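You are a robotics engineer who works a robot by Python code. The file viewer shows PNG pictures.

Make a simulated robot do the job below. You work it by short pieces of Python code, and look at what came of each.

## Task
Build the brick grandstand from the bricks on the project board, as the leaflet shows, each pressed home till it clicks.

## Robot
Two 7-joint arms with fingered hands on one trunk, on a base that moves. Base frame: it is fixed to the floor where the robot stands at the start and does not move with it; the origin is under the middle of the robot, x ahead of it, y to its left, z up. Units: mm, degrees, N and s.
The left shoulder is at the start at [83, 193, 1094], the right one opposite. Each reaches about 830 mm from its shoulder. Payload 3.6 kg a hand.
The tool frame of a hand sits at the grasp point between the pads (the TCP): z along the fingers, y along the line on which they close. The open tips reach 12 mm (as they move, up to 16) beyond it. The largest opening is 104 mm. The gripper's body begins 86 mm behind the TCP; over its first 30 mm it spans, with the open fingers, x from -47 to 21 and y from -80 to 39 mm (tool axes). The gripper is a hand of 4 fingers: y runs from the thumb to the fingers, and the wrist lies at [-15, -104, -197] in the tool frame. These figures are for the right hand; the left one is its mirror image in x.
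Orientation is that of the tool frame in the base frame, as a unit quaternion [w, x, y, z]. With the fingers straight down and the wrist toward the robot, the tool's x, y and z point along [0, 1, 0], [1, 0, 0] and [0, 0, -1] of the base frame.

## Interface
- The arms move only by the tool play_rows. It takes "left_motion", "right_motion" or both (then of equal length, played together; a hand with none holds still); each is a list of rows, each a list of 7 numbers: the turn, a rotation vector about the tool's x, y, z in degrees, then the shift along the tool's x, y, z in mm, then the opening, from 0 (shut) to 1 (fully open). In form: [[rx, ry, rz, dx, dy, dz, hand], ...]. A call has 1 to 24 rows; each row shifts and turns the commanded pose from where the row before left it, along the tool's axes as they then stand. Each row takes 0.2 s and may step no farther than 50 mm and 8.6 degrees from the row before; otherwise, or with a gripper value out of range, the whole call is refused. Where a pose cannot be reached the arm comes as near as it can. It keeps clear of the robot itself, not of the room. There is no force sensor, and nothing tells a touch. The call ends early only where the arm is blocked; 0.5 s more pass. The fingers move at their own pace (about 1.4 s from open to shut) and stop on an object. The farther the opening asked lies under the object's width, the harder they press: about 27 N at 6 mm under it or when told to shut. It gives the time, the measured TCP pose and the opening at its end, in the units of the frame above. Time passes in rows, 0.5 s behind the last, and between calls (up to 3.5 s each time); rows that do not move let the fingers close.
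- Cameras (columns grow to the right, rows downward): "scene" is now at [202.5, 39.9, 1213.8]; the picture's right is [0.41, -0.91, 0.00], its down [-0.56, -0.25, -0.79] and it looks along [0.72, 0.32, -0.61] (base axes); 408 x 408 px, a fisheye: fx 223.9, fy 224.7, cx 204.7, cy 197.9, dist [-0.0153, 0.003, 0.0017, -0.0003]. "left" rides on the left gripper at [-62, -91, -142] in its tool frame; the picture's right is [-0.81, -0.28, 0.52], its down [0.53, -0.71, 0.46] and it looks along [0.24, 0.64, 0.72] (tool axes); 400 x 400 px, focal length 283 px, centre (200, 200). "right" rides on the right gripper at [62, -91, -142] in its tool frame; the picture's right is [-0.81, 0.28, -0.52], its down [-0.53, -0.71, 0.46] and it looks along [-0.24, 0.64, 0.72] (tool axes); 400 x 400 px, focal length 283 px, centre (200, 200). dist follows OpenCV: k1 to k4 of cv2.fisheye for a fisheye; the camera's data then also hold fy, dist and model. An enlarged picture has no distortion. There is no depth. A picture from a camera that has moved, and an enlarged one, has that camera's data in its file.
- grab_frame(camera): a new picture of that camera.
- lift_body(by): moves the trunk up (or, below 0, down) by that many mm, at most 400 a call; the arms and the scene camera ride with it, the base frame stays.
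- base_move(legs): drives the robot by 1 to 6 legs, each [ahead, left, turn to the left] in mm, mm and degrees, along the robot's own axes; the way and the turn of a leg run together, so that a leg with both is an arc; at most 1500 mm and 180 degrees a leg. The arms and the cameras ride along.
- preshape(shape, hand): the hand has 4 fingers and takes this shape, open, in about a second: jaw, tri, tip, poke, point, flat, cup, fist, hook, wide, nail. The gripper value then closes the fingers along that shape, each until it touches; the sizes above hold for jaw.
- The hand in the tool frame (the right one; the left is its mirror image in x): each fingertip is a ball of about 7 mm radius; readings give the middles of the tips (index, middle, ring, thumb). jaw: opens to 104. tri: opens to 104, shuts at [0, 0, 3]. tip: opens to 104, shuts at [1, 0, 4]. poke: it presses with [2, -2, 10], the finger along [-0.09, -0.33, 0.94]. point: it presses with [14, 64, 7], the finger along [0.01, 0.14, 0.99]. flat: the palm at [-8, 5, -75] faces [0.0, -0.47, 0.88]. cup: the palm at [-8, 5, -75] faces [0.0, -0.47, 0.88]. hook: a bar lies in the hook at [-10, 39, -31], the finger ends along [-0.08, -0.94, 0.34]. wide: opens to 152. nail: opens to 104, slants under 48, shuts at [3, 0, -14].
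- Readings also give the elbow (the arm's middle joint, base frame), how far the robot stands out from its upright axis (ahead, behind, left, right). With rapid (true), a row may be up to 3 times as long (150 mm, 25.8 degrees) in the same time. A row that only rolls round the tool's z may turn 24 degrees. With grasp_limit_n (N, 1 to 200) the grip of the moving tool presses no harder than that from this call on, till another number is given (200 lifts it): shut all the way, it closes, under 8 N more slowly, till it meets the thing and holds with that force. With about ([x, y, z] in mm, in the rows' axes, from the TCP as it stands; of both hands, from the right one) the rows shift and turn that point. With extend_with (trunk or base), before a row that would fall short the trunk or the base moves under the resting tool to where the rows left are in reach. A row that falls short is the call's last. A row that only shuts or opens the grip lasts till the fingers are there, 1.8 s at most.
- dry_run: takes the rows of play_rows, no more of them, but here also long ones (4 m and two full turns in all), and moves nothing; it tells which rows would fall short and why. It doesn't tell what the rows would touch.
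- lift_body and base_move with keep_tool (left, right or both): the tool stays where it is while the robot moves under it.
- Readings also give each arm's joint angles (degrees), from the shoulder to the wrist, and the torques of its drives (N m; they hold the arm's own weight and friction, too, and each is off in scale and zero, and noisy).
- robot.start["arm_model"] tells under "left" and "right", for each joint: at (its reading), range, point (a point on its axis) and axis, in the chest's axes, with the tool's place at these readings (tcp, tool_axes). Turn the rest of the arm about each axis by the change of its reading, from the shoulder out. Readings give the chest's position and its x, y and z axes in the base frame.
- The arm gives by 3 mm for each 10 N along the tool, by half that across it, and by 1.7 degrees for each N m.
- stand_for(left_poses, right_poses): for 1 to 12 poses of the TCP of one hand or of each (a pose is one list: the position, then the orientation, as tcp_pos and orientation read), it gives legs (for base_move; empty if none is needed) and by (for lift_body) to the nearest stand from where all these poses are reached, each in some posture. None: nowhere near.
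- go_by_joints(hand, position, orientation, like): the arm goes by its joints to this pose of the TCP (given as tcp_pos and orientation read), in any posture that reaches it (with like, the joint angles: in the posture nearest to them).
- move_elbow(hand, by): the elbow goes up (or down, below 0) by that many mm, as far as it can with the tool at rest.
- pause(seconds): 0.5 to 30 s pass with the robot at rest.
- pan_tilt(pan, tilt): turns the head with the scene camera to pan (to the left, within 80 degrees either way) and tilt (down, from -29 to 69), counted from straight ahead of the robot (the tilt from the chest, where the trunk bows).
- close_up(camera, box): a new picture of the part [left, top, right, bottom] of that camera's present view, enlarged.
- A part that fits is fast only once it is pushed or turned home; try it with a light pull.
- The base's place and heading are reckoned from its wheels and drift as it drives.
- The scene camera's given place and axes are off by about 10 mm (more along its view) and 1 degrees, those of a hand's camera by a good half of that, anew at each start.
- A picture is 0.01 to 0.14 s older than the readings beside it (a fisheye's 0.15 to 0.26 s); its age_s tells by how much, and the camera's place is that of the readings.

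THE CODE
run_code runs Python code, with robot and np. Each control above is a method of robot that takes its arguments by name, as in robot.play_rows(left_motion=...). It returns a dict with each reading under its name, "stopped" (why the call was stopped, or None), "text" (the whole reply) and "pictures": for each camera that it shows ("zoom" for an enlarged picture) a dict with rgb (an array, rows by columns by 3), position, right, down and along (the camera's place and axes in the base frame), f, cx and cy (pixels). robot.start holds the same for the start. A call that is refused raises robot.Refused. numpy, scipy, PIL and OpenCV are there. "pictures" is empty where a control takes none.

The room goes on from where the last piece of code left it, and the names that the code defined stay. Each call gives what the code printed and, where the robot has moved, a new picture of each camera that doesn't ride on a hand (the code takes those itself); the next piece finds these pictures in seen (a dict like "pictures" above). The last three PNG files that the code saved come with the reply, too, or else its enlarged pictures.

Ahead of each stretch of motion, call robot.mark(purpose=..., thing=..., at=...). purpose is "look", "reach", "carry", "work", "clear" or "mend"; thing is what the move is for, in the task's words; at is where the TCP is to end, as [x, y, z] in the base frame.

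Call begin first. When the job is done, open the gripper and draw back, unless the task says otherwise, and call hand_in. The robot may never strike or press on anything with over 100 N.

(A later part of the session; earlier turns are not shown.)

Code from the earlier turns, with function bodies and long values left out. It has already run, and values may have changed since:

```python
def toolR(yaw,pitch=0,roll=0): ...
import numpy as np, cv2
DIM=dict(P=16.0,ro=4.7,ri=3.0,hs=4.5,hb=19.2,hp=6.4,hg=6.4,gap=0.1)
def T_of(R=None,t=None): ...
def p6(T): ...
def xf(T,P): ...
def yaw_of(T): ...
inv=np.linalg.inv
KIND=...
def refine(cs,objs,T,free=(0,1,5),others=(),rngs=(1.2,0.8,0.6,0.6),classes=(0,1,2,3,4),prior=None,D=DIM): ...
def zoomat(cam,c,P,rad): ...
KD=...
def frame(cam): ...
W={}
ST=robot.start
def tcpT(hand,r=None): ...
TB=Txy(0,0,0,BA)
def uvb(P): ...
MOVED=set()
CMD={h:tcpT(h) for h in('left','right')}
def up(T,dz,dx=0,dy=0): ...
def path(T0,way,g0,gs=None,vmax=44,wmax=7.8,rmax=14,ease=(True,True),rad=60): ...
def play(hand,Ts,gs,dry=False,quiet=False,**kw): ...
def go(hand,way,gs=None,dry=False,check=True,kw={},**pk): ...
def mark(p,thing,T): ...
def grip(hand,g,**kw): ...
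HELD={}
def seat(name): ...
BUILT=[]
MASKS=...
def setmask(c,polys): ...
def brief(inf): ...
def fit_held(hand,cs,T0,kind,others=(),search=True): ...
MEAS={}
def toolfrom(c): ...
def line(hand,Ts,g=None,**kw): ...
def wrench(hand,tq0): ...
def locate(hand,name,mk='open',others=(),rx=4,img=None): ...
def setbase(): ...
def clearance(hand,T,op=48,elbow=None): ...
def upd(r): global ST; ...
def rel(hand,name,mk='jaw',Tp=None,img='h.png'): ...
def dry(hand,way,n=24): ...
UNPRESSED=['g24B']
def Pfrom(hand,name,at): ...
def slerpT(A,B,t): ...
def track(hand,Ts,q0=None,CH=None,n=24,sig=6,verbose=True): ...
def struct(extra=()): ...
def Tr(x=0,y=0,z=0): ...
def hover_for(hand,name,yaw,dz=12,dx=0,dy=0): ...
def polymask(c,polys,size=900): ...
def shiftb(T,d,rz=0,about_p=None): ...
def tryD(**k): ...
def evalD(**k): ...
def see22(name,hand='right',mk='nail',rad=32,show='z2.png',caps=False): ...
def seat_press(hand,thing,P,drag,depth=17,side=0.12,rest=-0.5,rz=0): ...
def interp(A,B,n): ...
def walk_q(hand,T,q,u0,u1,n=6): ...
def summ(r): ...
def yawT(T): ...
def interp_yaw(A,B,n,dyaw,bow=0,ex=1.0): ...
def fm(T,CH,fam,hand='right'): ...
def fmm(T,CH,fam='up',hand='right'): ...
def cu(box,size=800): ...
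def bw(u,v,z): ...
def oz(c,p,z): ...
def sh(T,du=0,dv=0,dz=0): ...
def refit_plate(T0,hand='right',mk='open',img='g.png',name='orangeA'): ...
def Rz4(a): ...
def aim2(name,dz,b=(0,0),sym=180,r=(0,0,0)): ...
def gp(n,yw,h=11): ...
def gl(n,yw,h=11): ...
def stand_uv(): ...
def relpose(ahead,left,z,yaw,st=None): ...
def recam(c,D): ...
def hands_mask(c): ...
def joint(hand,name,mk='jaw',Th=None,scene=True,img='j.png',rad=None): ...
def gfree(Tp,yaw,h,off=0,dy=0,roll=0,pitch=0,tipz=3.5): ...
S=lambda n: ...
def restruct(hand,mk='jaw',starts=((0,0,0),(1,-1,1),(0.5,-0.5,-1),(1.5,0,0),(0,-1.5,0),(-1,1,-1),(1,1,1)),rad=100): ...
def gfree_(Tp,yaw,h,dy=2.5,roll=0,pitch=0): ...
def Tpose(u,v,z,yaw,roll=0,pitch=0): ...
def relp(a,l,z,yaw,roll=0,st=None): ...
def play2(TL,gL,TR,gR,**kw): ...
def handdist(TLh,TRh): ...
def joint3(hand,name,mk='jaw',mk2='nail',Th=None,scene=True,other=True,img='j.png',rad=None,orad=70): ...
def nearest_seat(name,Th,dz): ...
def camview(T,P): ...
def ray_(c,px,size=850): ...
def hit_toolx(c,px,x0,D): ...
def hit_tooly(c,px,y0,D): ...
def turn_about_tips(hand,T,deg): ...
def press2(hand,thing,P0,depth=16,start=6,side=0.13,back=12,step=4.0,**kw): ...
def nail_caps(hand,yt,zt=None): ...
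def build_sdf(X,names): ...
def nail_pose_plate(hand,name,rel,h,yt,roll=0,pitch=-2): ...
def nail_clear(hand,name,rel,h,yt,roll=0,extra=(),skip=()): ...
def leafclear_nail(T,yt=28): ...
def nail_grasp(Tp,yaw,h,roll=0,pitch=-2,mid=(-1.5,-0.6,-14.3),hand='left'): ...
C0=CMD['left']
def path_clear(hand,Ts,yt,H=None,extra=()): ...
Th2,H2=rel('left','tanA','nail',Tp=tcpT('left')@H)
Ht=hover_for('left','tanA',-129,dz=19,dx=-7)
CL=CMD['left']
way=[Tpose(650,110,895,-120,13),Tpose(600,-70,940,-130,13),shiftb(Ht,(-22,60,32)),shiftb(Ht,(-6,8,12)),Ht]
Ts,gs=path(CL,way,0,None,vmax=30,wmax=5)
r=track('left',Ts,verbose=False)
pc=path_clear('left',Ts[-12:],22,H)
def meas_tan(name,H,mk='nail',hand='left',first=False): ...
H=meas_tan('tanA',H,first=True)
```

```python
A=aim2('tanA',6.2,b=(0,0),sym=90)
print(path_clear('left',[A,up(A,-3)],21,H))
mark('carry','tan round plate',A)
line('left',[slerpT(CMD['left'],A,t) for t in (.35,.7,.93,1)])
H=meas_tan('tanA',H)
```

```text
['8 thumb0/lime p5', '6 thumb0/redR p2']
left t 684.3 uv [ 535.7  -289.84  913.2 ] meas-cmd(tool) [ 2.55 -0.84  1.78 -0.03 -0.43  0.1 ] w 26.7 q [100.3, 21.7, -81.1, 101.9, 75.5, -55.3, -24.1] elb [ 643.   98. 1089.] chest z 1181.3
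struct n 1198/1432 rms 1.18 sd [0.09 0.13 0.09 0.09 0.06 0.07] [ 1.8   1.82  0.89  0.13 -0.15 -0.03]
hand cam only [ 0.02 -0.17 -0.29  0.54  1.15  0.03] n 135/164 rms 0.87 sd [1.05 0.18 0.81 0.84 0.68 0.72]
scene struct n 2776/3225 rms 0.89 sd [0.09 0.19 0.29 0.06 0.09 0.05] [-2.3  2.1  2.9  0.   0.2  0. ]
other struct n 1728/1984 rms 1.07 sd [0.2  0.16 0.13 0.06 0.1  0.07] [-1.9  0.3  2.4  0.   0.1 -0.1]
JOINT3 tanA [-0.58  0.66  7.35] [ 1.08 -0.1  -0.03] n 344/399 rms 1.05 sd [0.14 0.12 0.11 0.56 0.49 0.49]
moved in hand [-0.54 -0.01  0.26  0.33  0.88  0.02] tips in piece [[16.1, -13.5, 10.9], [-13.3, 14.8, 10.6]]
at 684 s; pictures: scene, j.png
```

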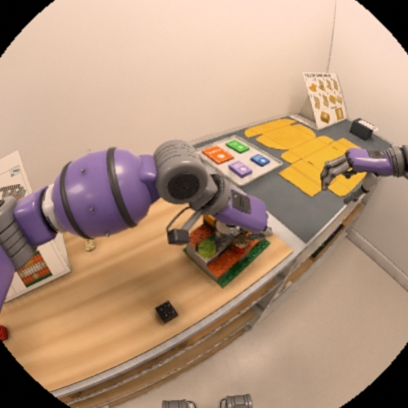

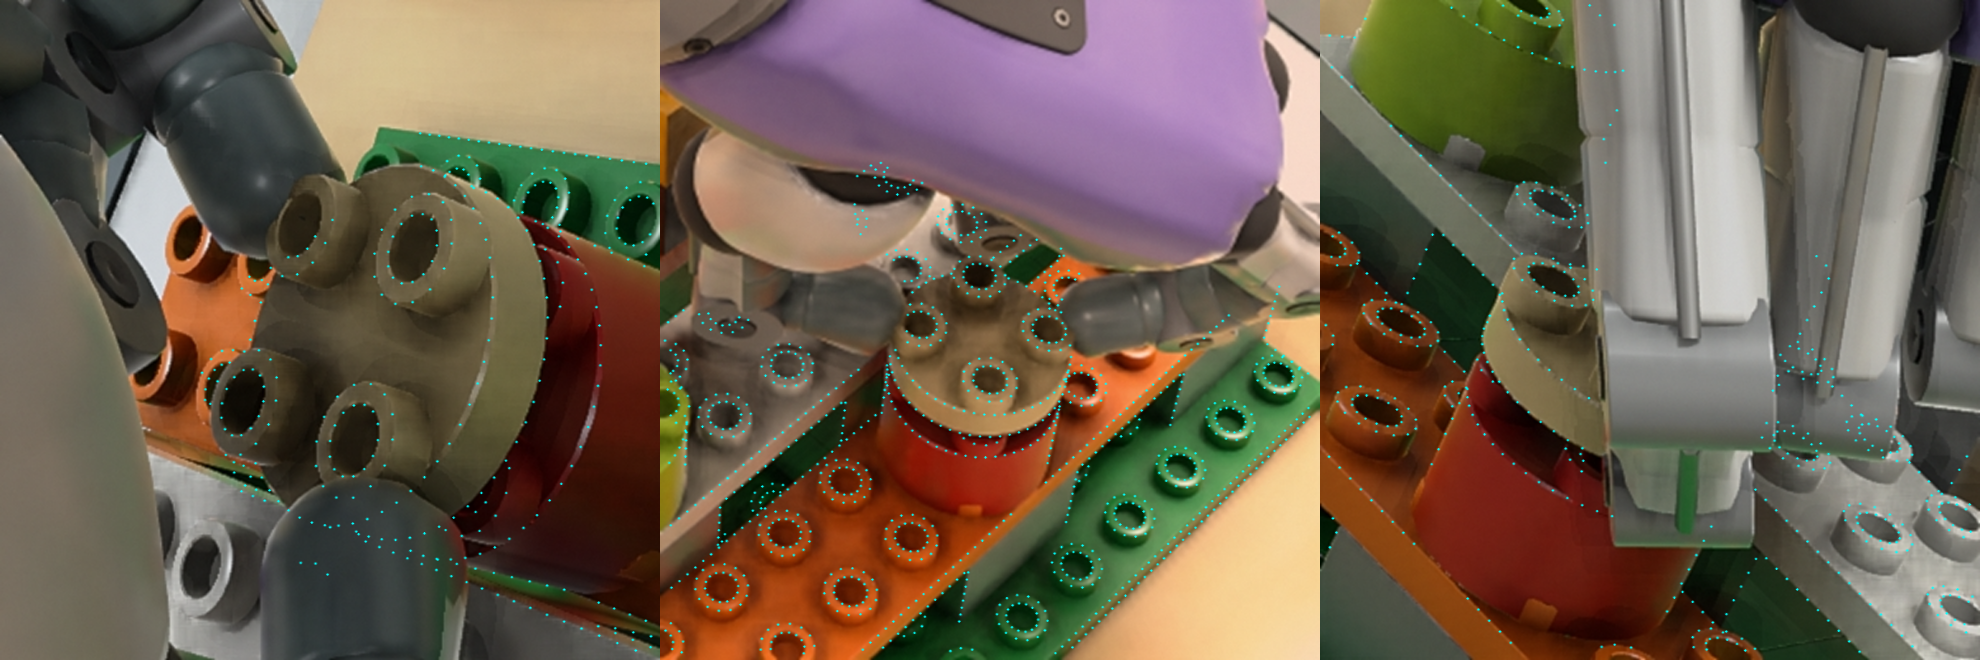

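```python
A=aim2('tanA',3.7,b=(0,0),sym=90)
mark('carry','tan round plate',A)
line('left',[up(A,1.5),A])
H=meas_tan('tanA',H)
```

```text
left t 685.1 uv [ 537.25 -290.24  910.4 ] meas-cmd(tool) [ 3.28 -1.55  1.23 -0.03 -0.04 -0.11] w 26.7 q [99.5, 22.2, -81.1, 102.3, 74.3, -54.0, -24.1] elb [ 643.  100. 1083.] chest z 1181.3
struct n 1182/1409 rms 1.12 sd [0.08 0.13 0.08 0.08 0.06 0.07] [-1.47 -1.67 -1.27  0.28 -0.06 -0.2 ]
hand cam only [ 0.08 -0.91 -0.85 -1.65 -1.79  0.03] n 133/165 rms 0.86 sd [1.08 0.18 0.8  0.82 0.72 0.68]
scene struct n 2666/3110 rms 0.88 sd [0.1  0.2  0.31 0.06 0.09 0.05] [-0.6  4.4  4.3 -0.1  0.1  0.2]
other struct n 1732/1992 rms 1.06 sd [0.2  0.16 0.13 0.06 0.1  0.07] [-0.3  2.5  3.7 -0.1  0.1  0.1]
JOINT3 tanA [-0.14  0.05  3.42] [-1.94  1.77  0.19] n 331/387 rms 0.97 sd [0.13 0.12 0.11 0.57 0.5  0.45]
moved in hand [-0.54 -0.92 -0.39 -2.   -1.82 -0.12] tips in piece [[17.0, -12.9, 10.3], [-11.9, 15.3, 12.3]]
at 685 s; pictures: scene, j.png
```

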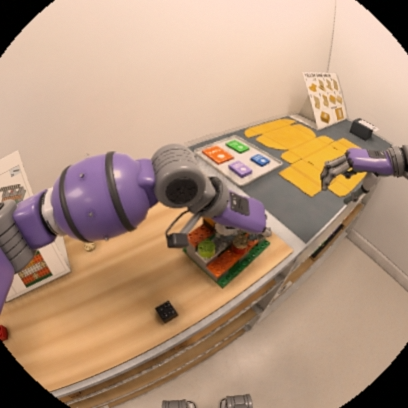

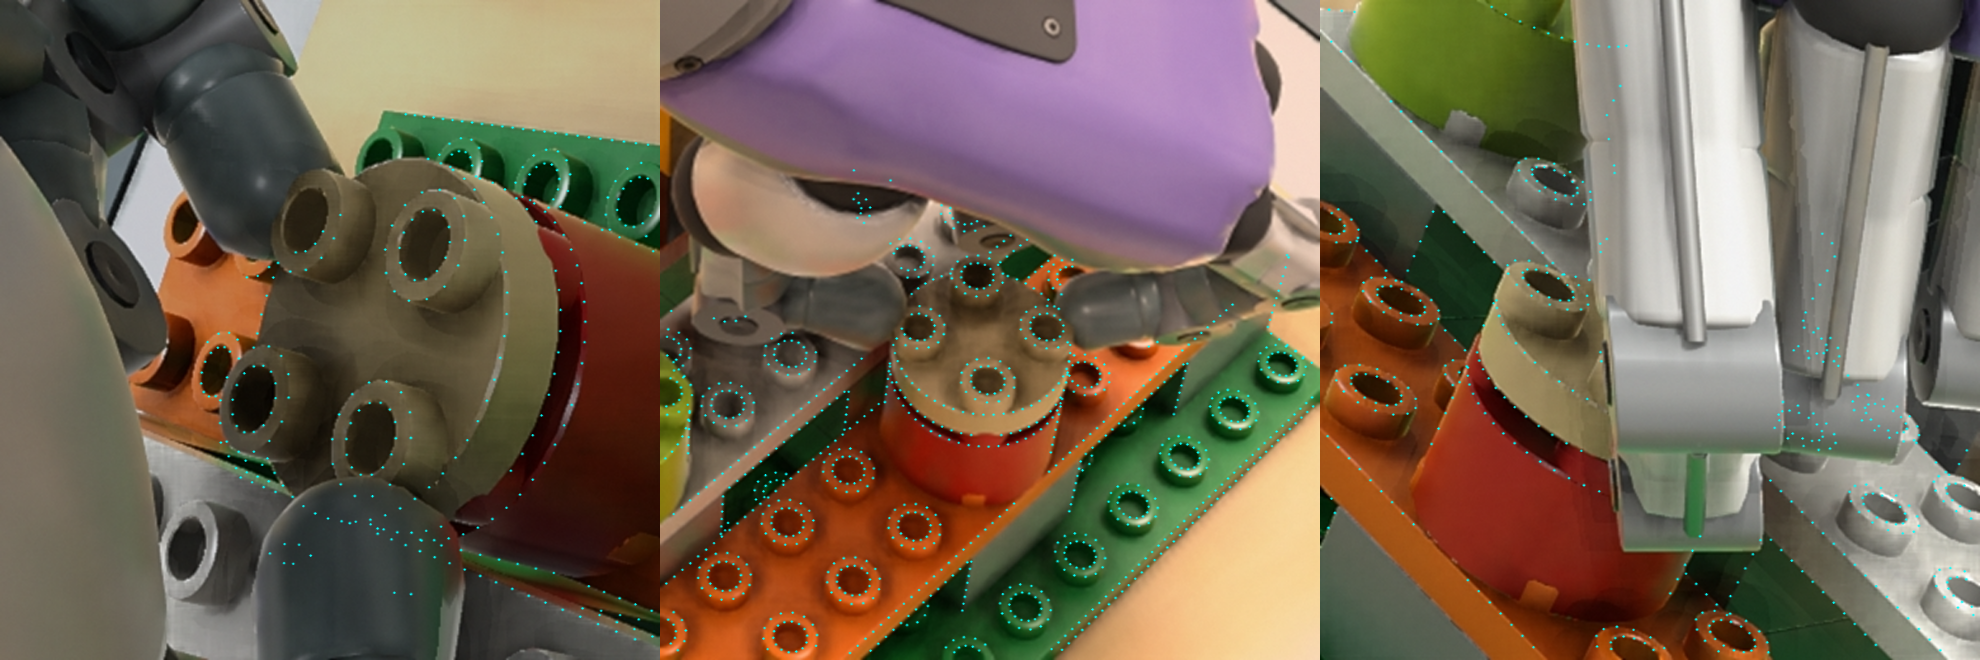

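```python
A=CMD['left']; mark('clear','tan round plate',up(A,14))
grip('left',0.35)
HELD.pop('left')
H=meas_tan('tanA',H); W['tanA']=MEAS['Th']; BUILT.append('tanA'); UNPRESSED.append('tanA')
```

```text
grip 36.4 [[-2.2, 25.2, -14.4], [8.6, -4.5, -50.5], [24.8, -7.2, -57.8], [-0.5, -26.9, -15.2]] None
struct n 1180/1406 rms 1.17 sd [0.09 0.13 0.08 0.08 0.06 0.07] [ 0.82  0.66  1.46  0.19 -0.04  0.12]
hand cam only [ 0.22  0.01  0.85  0.86 -0.01  0.23] n 144/161 rms 0.95 sd [0.91 0.17 0.72 0.79 0.68 0.7 ]
scene struct n 2643/3033 rms 0.88 sd [0.1  0.2  0.3  0.06 0.09 0.05] [-1.4  3.7  2.9 -0.   0.1  0.1]
other struct n 1679/1935 rms 1.08 sd [0.2  0.16 0.13 0.06 0.1  0.07] [-1.   2.   2.2 -0.   0.  -0.1]
JOINT3 tanA [-0.08  0.05  3.37] [-2.08  1.35  0.05] n 360/391 rms 0.93 sd [0.13 0.11 0.11 0.53 0.48 0.45]
moved in hand [ 0.24 -0.07  0.82  0.44 -0.18 -0.15] tips in piece [[21.1, -17.6, 9.8], [-15.3, 19.6, 11.5]]
at 686 s; pictures: scene, j.png
```

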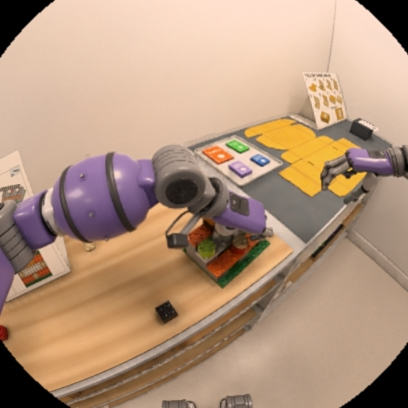

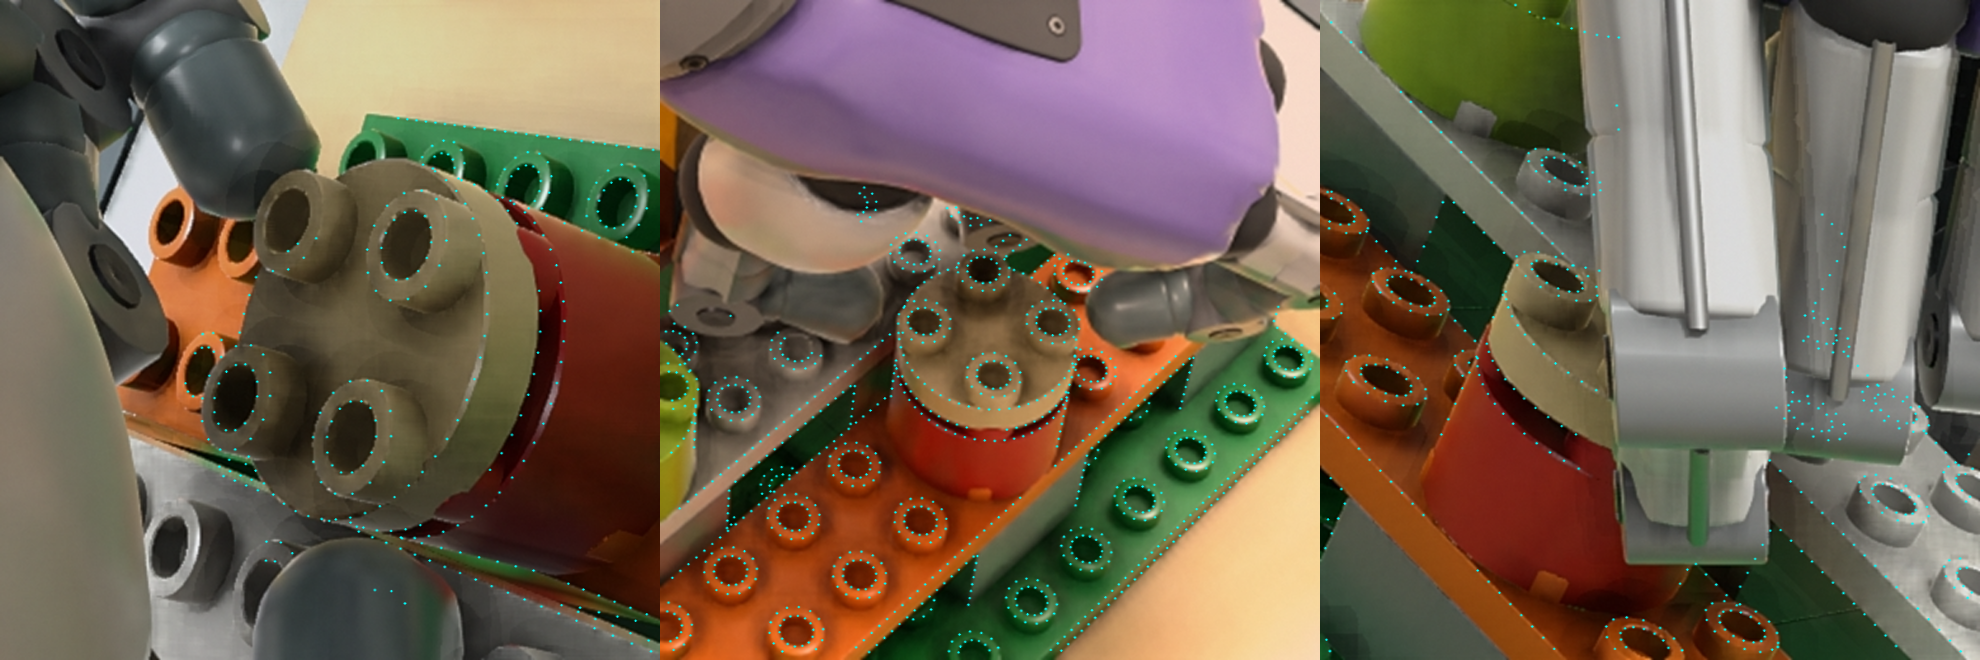

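```python
def press_pose2(name,rel_,h=None,hand='left'):
    Tb=W['base']; h=DIM[KIND[KD[name]][2]]+4.3+7.8 if h is None else h; Rm=Tb[:3,:3]@toolR(rel_,-2,0)
    return T_of(Rm,(Tb@seat(name))[:3,3]+[0,0,h]-Rm@np.array([-2.8,-1.2,-15.8]))
Pt=press_pose2('tanA',-88); CL=CMD['left']; Hh=shiftb(Pt,(-1,0,14))
U=shiftb(CL,(-1,-1,17))
Ts=[up(CL,6),U]+[shiftb(slerpT(U,Hh,t),(-7*np.sin(np.pi*t),0,3*np.sin(np.pi*t))) for t in (0.1,0.26,0.43,0.6,0.77,0.92,1.0)]
yts=[26,26,22,16,10,8,8,8,8]
print([path_clear('left',[T],y)[0] for T,y in zip(Ts,yts)], summ(track('left',Ts,verbose=False)))
mark('reach','tan round plate',Hh)
play('left',Ts,[0.35,0.35]+[0.02]*7,grasp_limit_n=20)
print(ST['left_fingertips'])
def meas_rest(name,dz,hand='left',mk='nail'):
    c0=frame(hand); Tt=toolfrom(c0); Th=W['base']@Tr(0,0,dz)@seat(name); sv=list(BUILT); BUILT.remove(name)
    try: meas_tan(name,inv(Tt)@Th,mk=mk,hand=hand) if 0 else None
    finally: BUILT[:]=sv
    zb=setmask(zoomat(hand,c0,W['base'][:3,3]+[0,0,45],100),MASKS[mk]); best=None; MEAS.update(Tt=Tt,cmd=CMD[hand].copy())
    for s in [(0,0,0),(2.5,0,0),(-2.5,0,0),(0,2.5,0),(0,-2.5,0),(0,0,2.5),(0,0,-2.5)]:
        T,i=refine([zb],struct(),W['base']@Tr(*s),free=(0,1,2,3,4,5),rngs=(3,2,1.5,1.0,0.8,0.6))
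        if best is None or i['n']>best[1]['n']: best=(T,i)
    Tb=best[0]; print('struct',brief(best[1]),p6(inv(W['base'])@Tb)); MEAS['Tb']=Tb; setbase(); MEAS.pop('Ds',None); MEAS.pop('Do',None)
    print('tips',xf(inv(Tb@seat(name))@Tt,ST[hand+'_fingertips']).round(1)[[0,3]].tolist())
    return joint3(hand,name,mk=mk,mk2='open',Th=Tb@Tr(0,0,dz)@seat(name),rad=30)
T=meas_rest('tanA',3.4)
```

```text
['6 thumb0/lime', '7 thumb1/yellow', '14 thumb0/lime', '16 thumb0/tanA', '17 thumb0/tanA', '16 thumb0/tanA', '15 thumb0/tanA', '9 ring1/yellow', '5 ring1/yellow'] m 30 step 8 err 0.0
left t 688.7 uv [ 538.11 -286.95  923.5 ] meas-cmd(tool) [ 4.61  2.1   2.06  0.31  0.2  -0.25] w 3.3 q [96.7, 20.2, -76.9, 109.5, 50.4, -69.6, 36.6] elb [ 639.   91. 1067.] chest z 1181.3
[[-3.3, 5.2, -15.0], [7.4, -4.0, -48.4], [24.9, -6.9, -56.7], [-2.8, -8.4, -17.1]]
struct n 1508/1867 rms 1.06 sd [0.09 0.1  0.12 0.08 0.1  0.06] [ 0.38  1.39 -0.62 -0.04 -0.07 -0.21]
tips [[1.8, -10.6, 31.5], [1.7, 3.1, 33.2]]
scene struct n 2287/2466 rms 0.79 sd [0.08 0.14 0.22 0.05 0.08 0.04] [-1.9  2.2  3.3  0.2  0.2  0.2]
other struct n 1707/1992 rms 1.07 sd [0.2  0.17 0.14 0.06 0.09 0.07] [-1.6  0.4  3.   0.2  0.   0.1]
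JOINT3 tanA [-0.   -0.07  3.39] [-2.23  0.81  0.24] n 267/327 rms 0.96 sd [0.14 0.12 0.09 0.46 0.58 0.51]
at 689 s; pictures: scene, j.png
```

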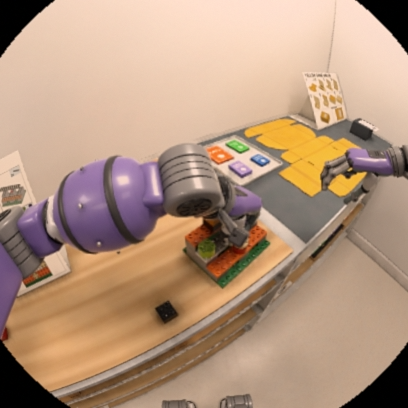

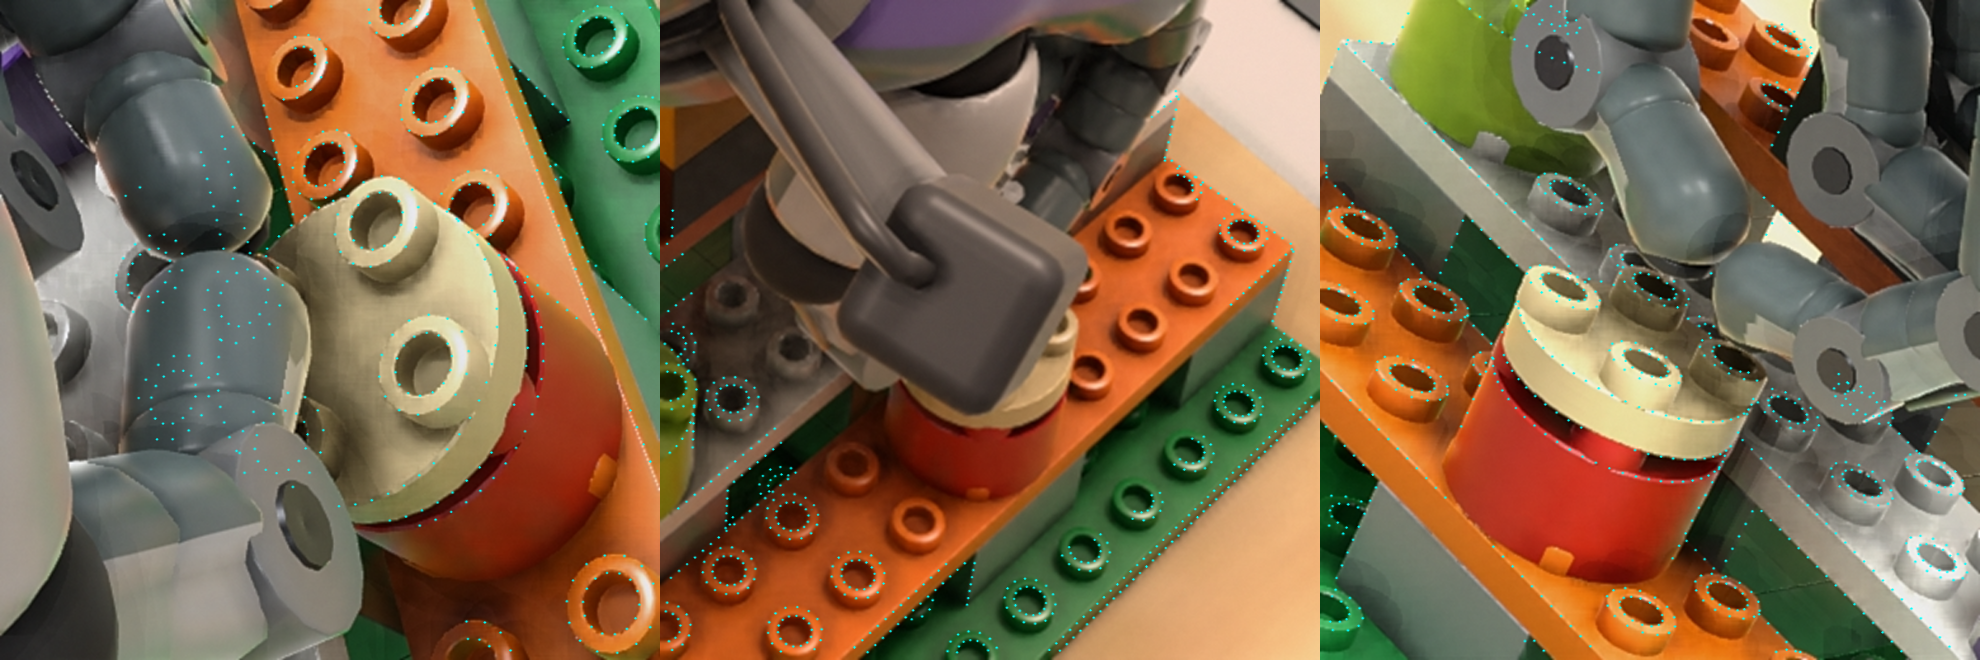

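```python
P=Pfrom('left','tanA',(0,0))
press2('left','tan round plate',P,depth=16,back=14,grasp_limit_n=1)
UNPRESSED.remove('tanA')
T=meas_rest('tanA',0.3)
```

```text
left t 690.4 uv [ 534.56 -284.94  910.  ] meas-cmd(tool) [  2.96   6.08 -14.21  -0.81  -0.07  -0.14] w 7.6 q [94.3, 21.0, -77.5, 110.3, 47.6, -67.6, 36.7] elb [ 632.  100. 1058.] chest z 1181.7
force(tool) [  0.    5.8 -22. ] tips [[-4.0, 7.6, -15.9], [-1.6, -8.2, -19.2]] None
struct n 1512/1827 rms 1.07 sd [0.09 0.1  0.11 0.08 0.1  0.06] [-0.57  0.84 -0.29  0.04  0.18 -0.  ]
tips [[-0.9, -9.3, 30.0], [1.0, 8.4, 31.0]]
scene struct n 2078/2244 rms 0.76 sd [0.08 0.14 0.21 0.05 0.08 0.04] [-1.1  1.2  3.4  0.1 -0.1  0.2]
other struct n 1681/1984 rms 1.03 sd [0.2  0.17 0.14 0.06 0.09 0.07] [-0.1 -0.9  1.9  0.  -0.3  0.1]
JOINT3 tanA [ 0.03 -0.1   0.12] [-0.09 -0.45 -0.14] n 244/309 rms 1.08 sd [0.13 0.12 0.09 0.47 0.52 0.47]
at 692 s; pictures: scene, p.png, j.png
```

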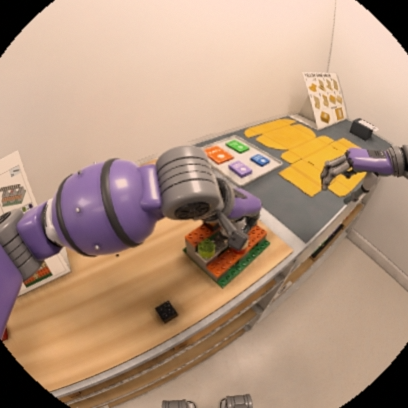

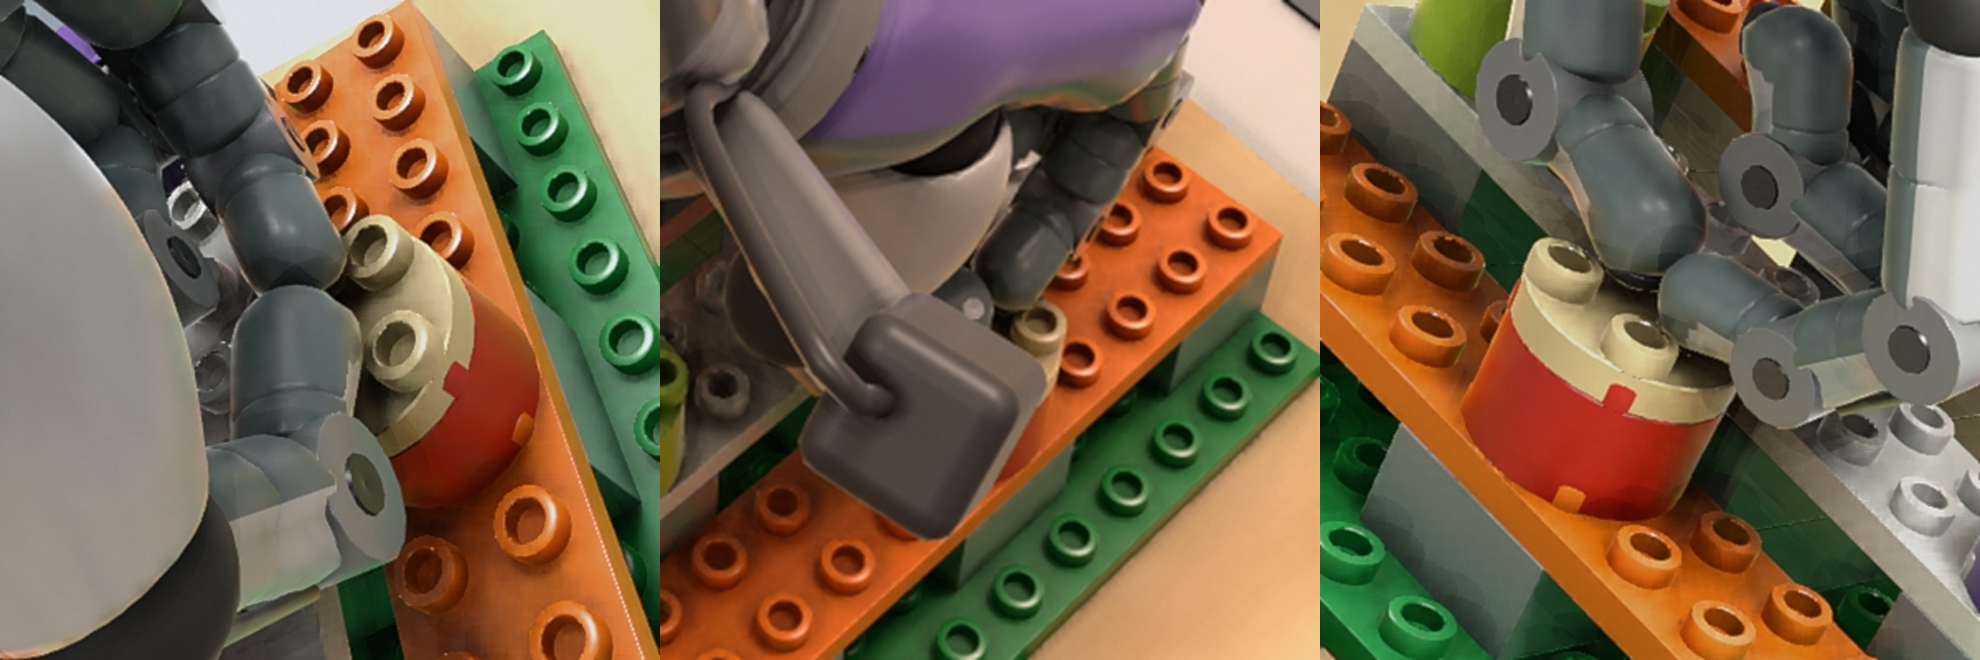

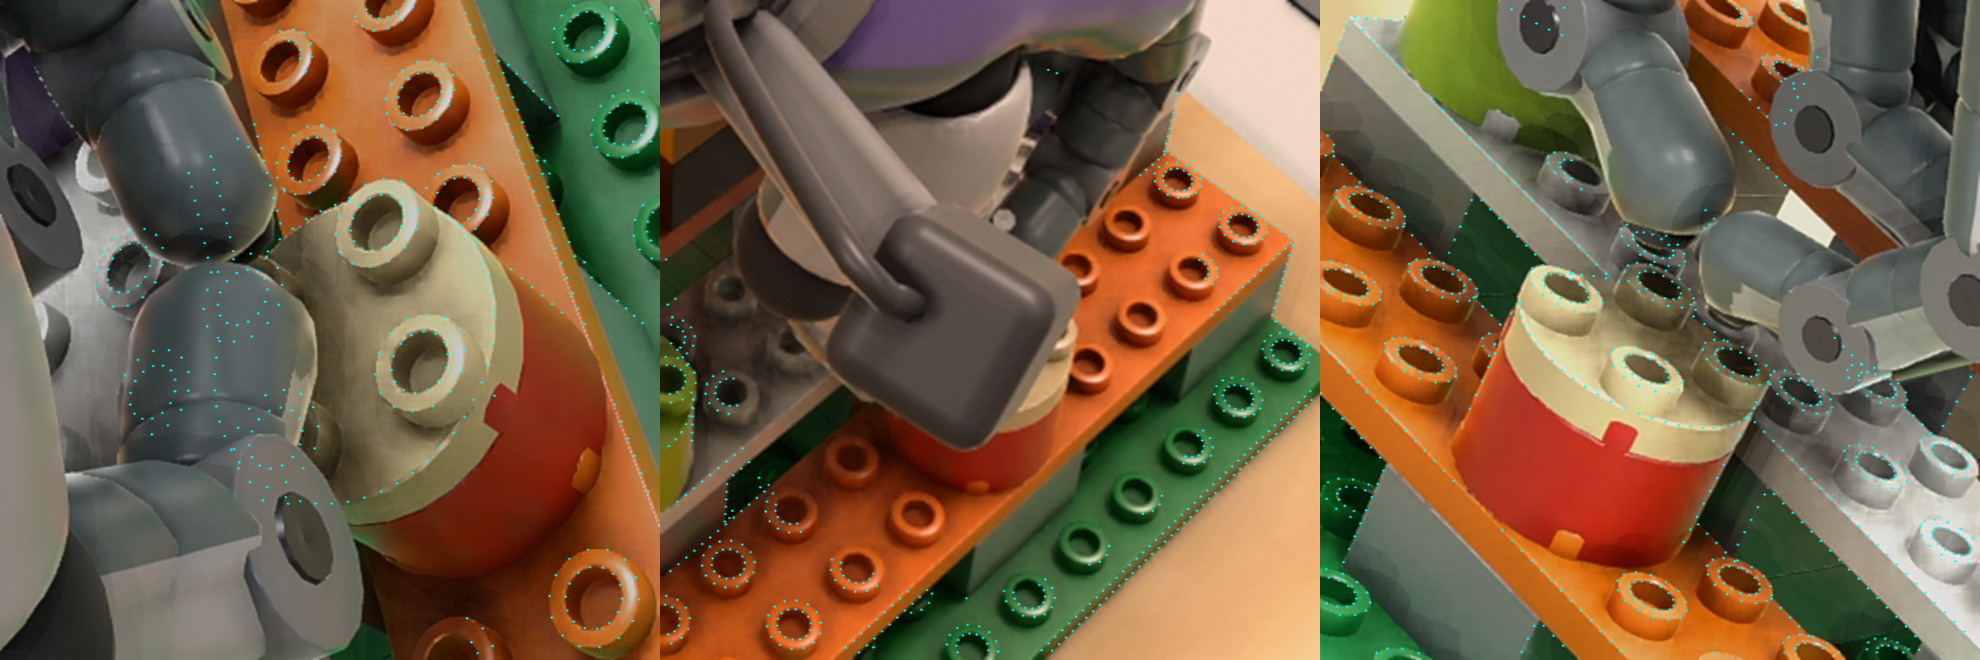

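```python
W['tanA']=W['base']@seat('tanA')
CMD['left']=tcpT('left'); CL=CMD['left']
yb=yaw_of(inv(TB)@W['tanB'])+45
G=nail_grasp(W['tanB'],yb,8.8,16); Hv=sh(G,-2,-8,30)
way=[shiftb(CL,(-4,0,50)),Tpose(670,-150,985,-40,9),sh(G,-15,-35,70),Hv]
Ts,gs=path(CL,way,0.02,None); r=track('left',Ts+[G]); print(len(Ts),[leafclear_nail(T)[0] for T in Ts],[clearance('left',T,op=42,elbow=bw(*o[4]))['panel'] for T,o in zip(Ts,r)][::2])
print(path_clear('left',Ts[:8],10))
dry('left',way+[G]);
```

```text
m 33 step 2 err 0.0 [ 97.  20. -75. 111.  52. -72.  37.] [ 638.   92. 1073.]
  m 29 step 6 err 0.0 [ 99.  23. -70. 115.  53. -80.  42.] [ 645.  105. 1086.]
  m 25 step 4 err 0.0 [ 99.  29. -69. 119.  49. -90.  51.] [ 652.  136. 1092.]
  m 23 step 6 err 0.0 [107.  36. -77. 121.  49. -92.  63.] [ 661.  172. 1129.]
  m 22 step 7 err 0.0 [117.  42. -91. 121.  50. -93.  77.] [ 662.  199. 1167.]
  m 22 step 9 err 0.0 [ 125.   44. -107.  119.   51.  -93.   91.] [ 660.  211. 1194.]
  m 27 step 5 err 0.0 [ 129.   45. -119.  117.   50.  -88.   98.] [ 658.  222. 1204.]
  m 28 step 1 err 0.0 [ 126.   48. -119.  116.   46.  -87.   97.] [ 656.  234. 1189.]
  m 29 step 6 err 0.0 [ 120.   48. -118.  115.   42.  -85.   98.] [ 656.  238. 1167.]
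  min margin 22, max step 9, max err 0.0
15 [349, 346, 332, 310, 284, 258, 232, 201, 167, 133, 101, 76, 58, 50, 46] [(109, 'forearm'), (110, 'forearm'), (109, 'forearm'), (121, 'forearm'), (140, 'forearm'), (106, 'ring'), (61, 'palm'), (46, 'palm')]
['6 ring1/yellow', '24 ring1/yellow', '23 index0/yellow', '15 index0/yellow', '24 index0/yellow', '50 index0/yellow', '80 thumb0/orangeA', '98 thumb0/orangeA']
every row is in reach
left fingertips at the last pose, as now bent (base frame): [[729.0, 239.0, 867.0], [715.0, 240.0, 903.0], [709.0, 252.0, 914.0], [711.0, 237.0, 868.0]]
at 692 s; pictures: scene
```

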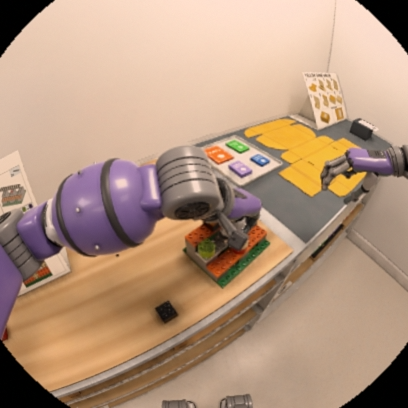

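```python
mark('reach','tan round plate',G)
way[0]=shiftb(CL,(-4,0,58))
go('left',way,[0.02,0.2,0.38,0.38],kw=dict(grasp_limit_n=20))
print(ST['left_fingertips'],ST['left_grip_width'])
T=locate('left','tanB',mk='open',rx=8,img='l.png')
```

```text
16 rows: every row is in reach
left t 695.3 uv [757.04  -4.07 883.7 ] meas-cmd(tool) [-0.31  0.83  0.43  0.06  0.15  0.02] w 40.3 q [93.7, 50.8, -79.4, 115.9, 32.6, -101.1, 79.4] elb [ 639.  256. 1090.] chest z 1181.8
[[-2.1, 27.5, -14.2], [8.3, -4.2, -46.7], [25.2, -6.7, -54.2], [-1.5, -28.2, -14.1]] 40.3
tanB vs map [-4.29 -4.06 -1.04  0.    0.   -0.21] score 0.53 n 150/173 rms 0.64 sd [0.09 0.83 0.79 0.51]
at 695 s; pictures: scene, l.png
```

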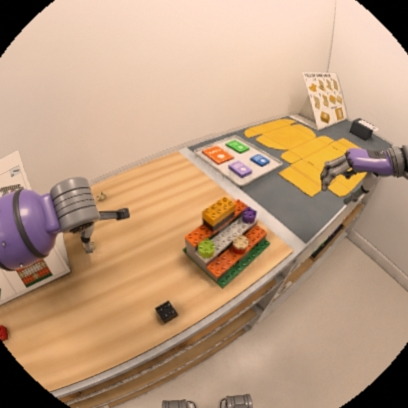

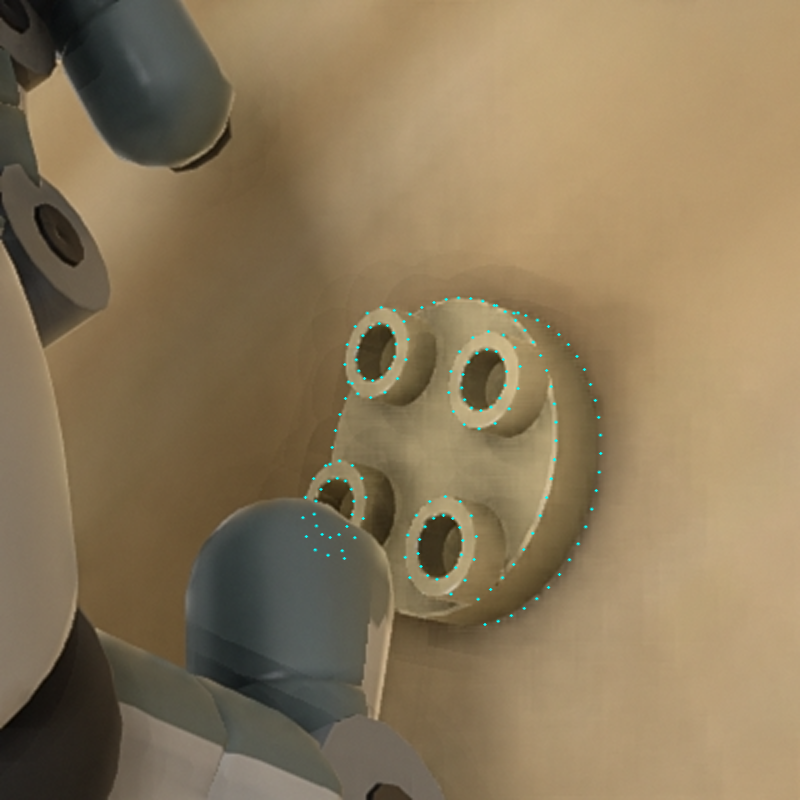

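```python
W['tanB']=T; yb=yaw_of(inv(TB)@W['tanB'])+45
G=nail_grasp(W['tanB'],yb,8.2,16)
mark('reach','tan round plate',G)
tq0=np.array(ST['left_joint torques'],float)
go('left',[up(G,10),G],[0.38,0.38],vmax=11,check=False)
print(wrench('left',tq0)[0].round(1))
Th,H=rel('left','tanB',mk='open',Tp=W['tanB'])
```

```text
left t 696.7 uv [753.79   4.99 854.8 ] meas-cmd(tool) [ 0.81  1.48 -2.08 -0.16 -0.37 -0.14] w 40.4 q [89.7, 52.1, -80.6, 115.6, 28.9, -97.2, 81.3] elb [ 631.  268. 1077.] chest z 1181.9
[ 1.3  0.5 -3.3]
tanB n 138/148 rms 0.78 sd [0.16 1.01 0.73 0.68 0.77 0.8 ] uv [752.    0.  858.2] tilt [ -0.1    0.36 -50.99] 
 tips in piece [[20.3, 20.4, 10.3], [-4.2, -2.1, 42.9], [-19.7, -18.3, 7.8]] w 40.4 tips [[-2.1, 27.5, -14.2], [8.3, -4.2, -46.7], [-1.5, -28.2, -14.1]] tq [9.33, 2.2, 4.12, 1.62, -0.54, 0.2, 0.06]
at 697 s; pictures: scene, h.png
```

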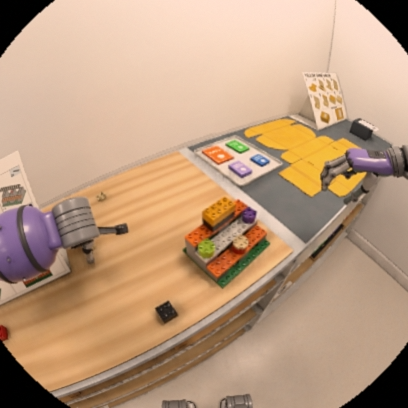

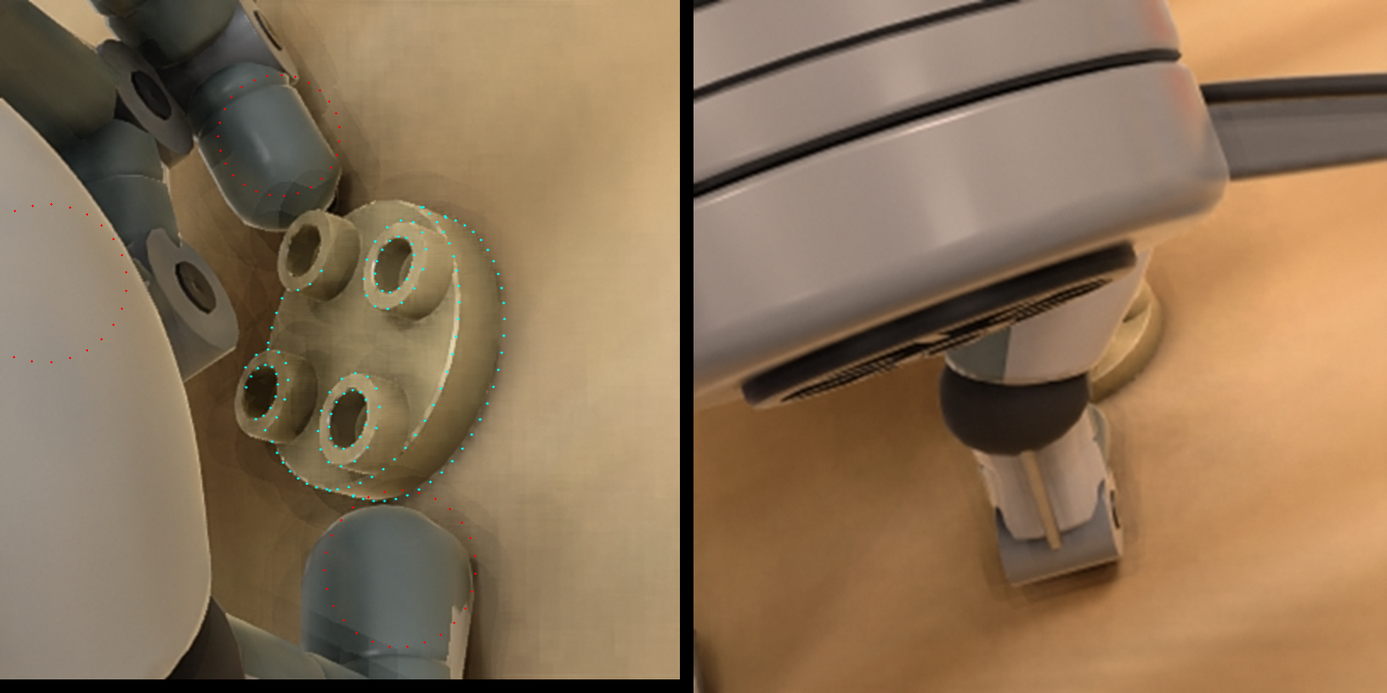

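```python
C=CMD['left']; G2=up(C,-1.2)
line('left',[G2],quiet=True); print(wrench('left',tq0)[0].round(1))
grip('left',0,grasp_limit_n=4)
upd(robot.pause(seconds=0.5)); print(ST['left_grip_width'],ST['left_fingertips'])
Th,H=rel('left','tanB','nail',Tp=Th,img='g.png'); HELD['left']=('tanB',H); MOVED.add('tanB')
tp=np.array(ST['left_fingertips']); sep=tp[0,1]-tp[3,1]; print(sep); assert 39<sep<46
C0=CMD['left']; mark('carry','tan round plate',up(C0,22))
line('left',[up(C0,z) for z in (1,2.2,4,8,14,22)])
Th,H=rel('left','tanB','nail',Tp=tcpT('left')@H); HELD['left']=('tanB',H)
```

```text
[ 0.8  1.6 -3.8]
grip 31.0 [[-2.0, 20.0, -13.9], [8.3, -4.2, -46.7], [25.2, -6.7, -54.2], [-1.5, -24.1, -16.0]] None
28.2 [[-2.0, 20.0, -13.9], [8.6, -3.7, -50.1], [24.1, -6.8, -58.8], [-0.6, -22.7, -16.0]]
tanB n 123/153 rms 0.70 sd [0.17 1.12 0.79 0.66 0.8  0.79] uv [749.9  -2.  858.5] tilt [  0.06   0.3  -52.04] 
 tips in piece [[15.5, 17.0, 9.4], [-2.6, -0.7, 46.0], [-14.9, -13.1, 9.9]] w 28.2 tips [[-2.0, 20.0, -13.9], [8.6, -3.7, -50.1], [-0.6, -22.7, -16.0]] tq [8.65, 3.36, 3.51, 1.44, -0.45, 0.07, 0.13]
42.7
left t 700.0 uv [754.45   5.09 873.7 ] meas-cmd(tool) [ 0.44  2.06 -0.19 -0.14 -0.53 -0.14] w 25.9 q [91.2, 52.6, -78.8, 117.2, 30.9, -99.5, 80.0] elb [ 634.  270. 1083.] chest z 1181.8
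tanB n 132/160 rms 0.82 sd [0.21 1.26 0.89 0.83 0.88 0.77] uv [750.5  -0.2 876.6] tilt [  0.72  -1.39 -51.01] 
 tips in piece [[14.9, 15.0, 9.9], [-1.8, -0.7, 51.6], [-14.6, -13.4, 11.3]] w 25.9 tips [[-3.1, 19.2, -13.6], [8.6, -3.3, -53.8], [-2.1, -21.7, -15.2]] tq [11.05, 3.1, 4.75, 1.32, -0.88, -0.04, 0.11]
at 700 s; pictures: scene, g.png, h.png
```

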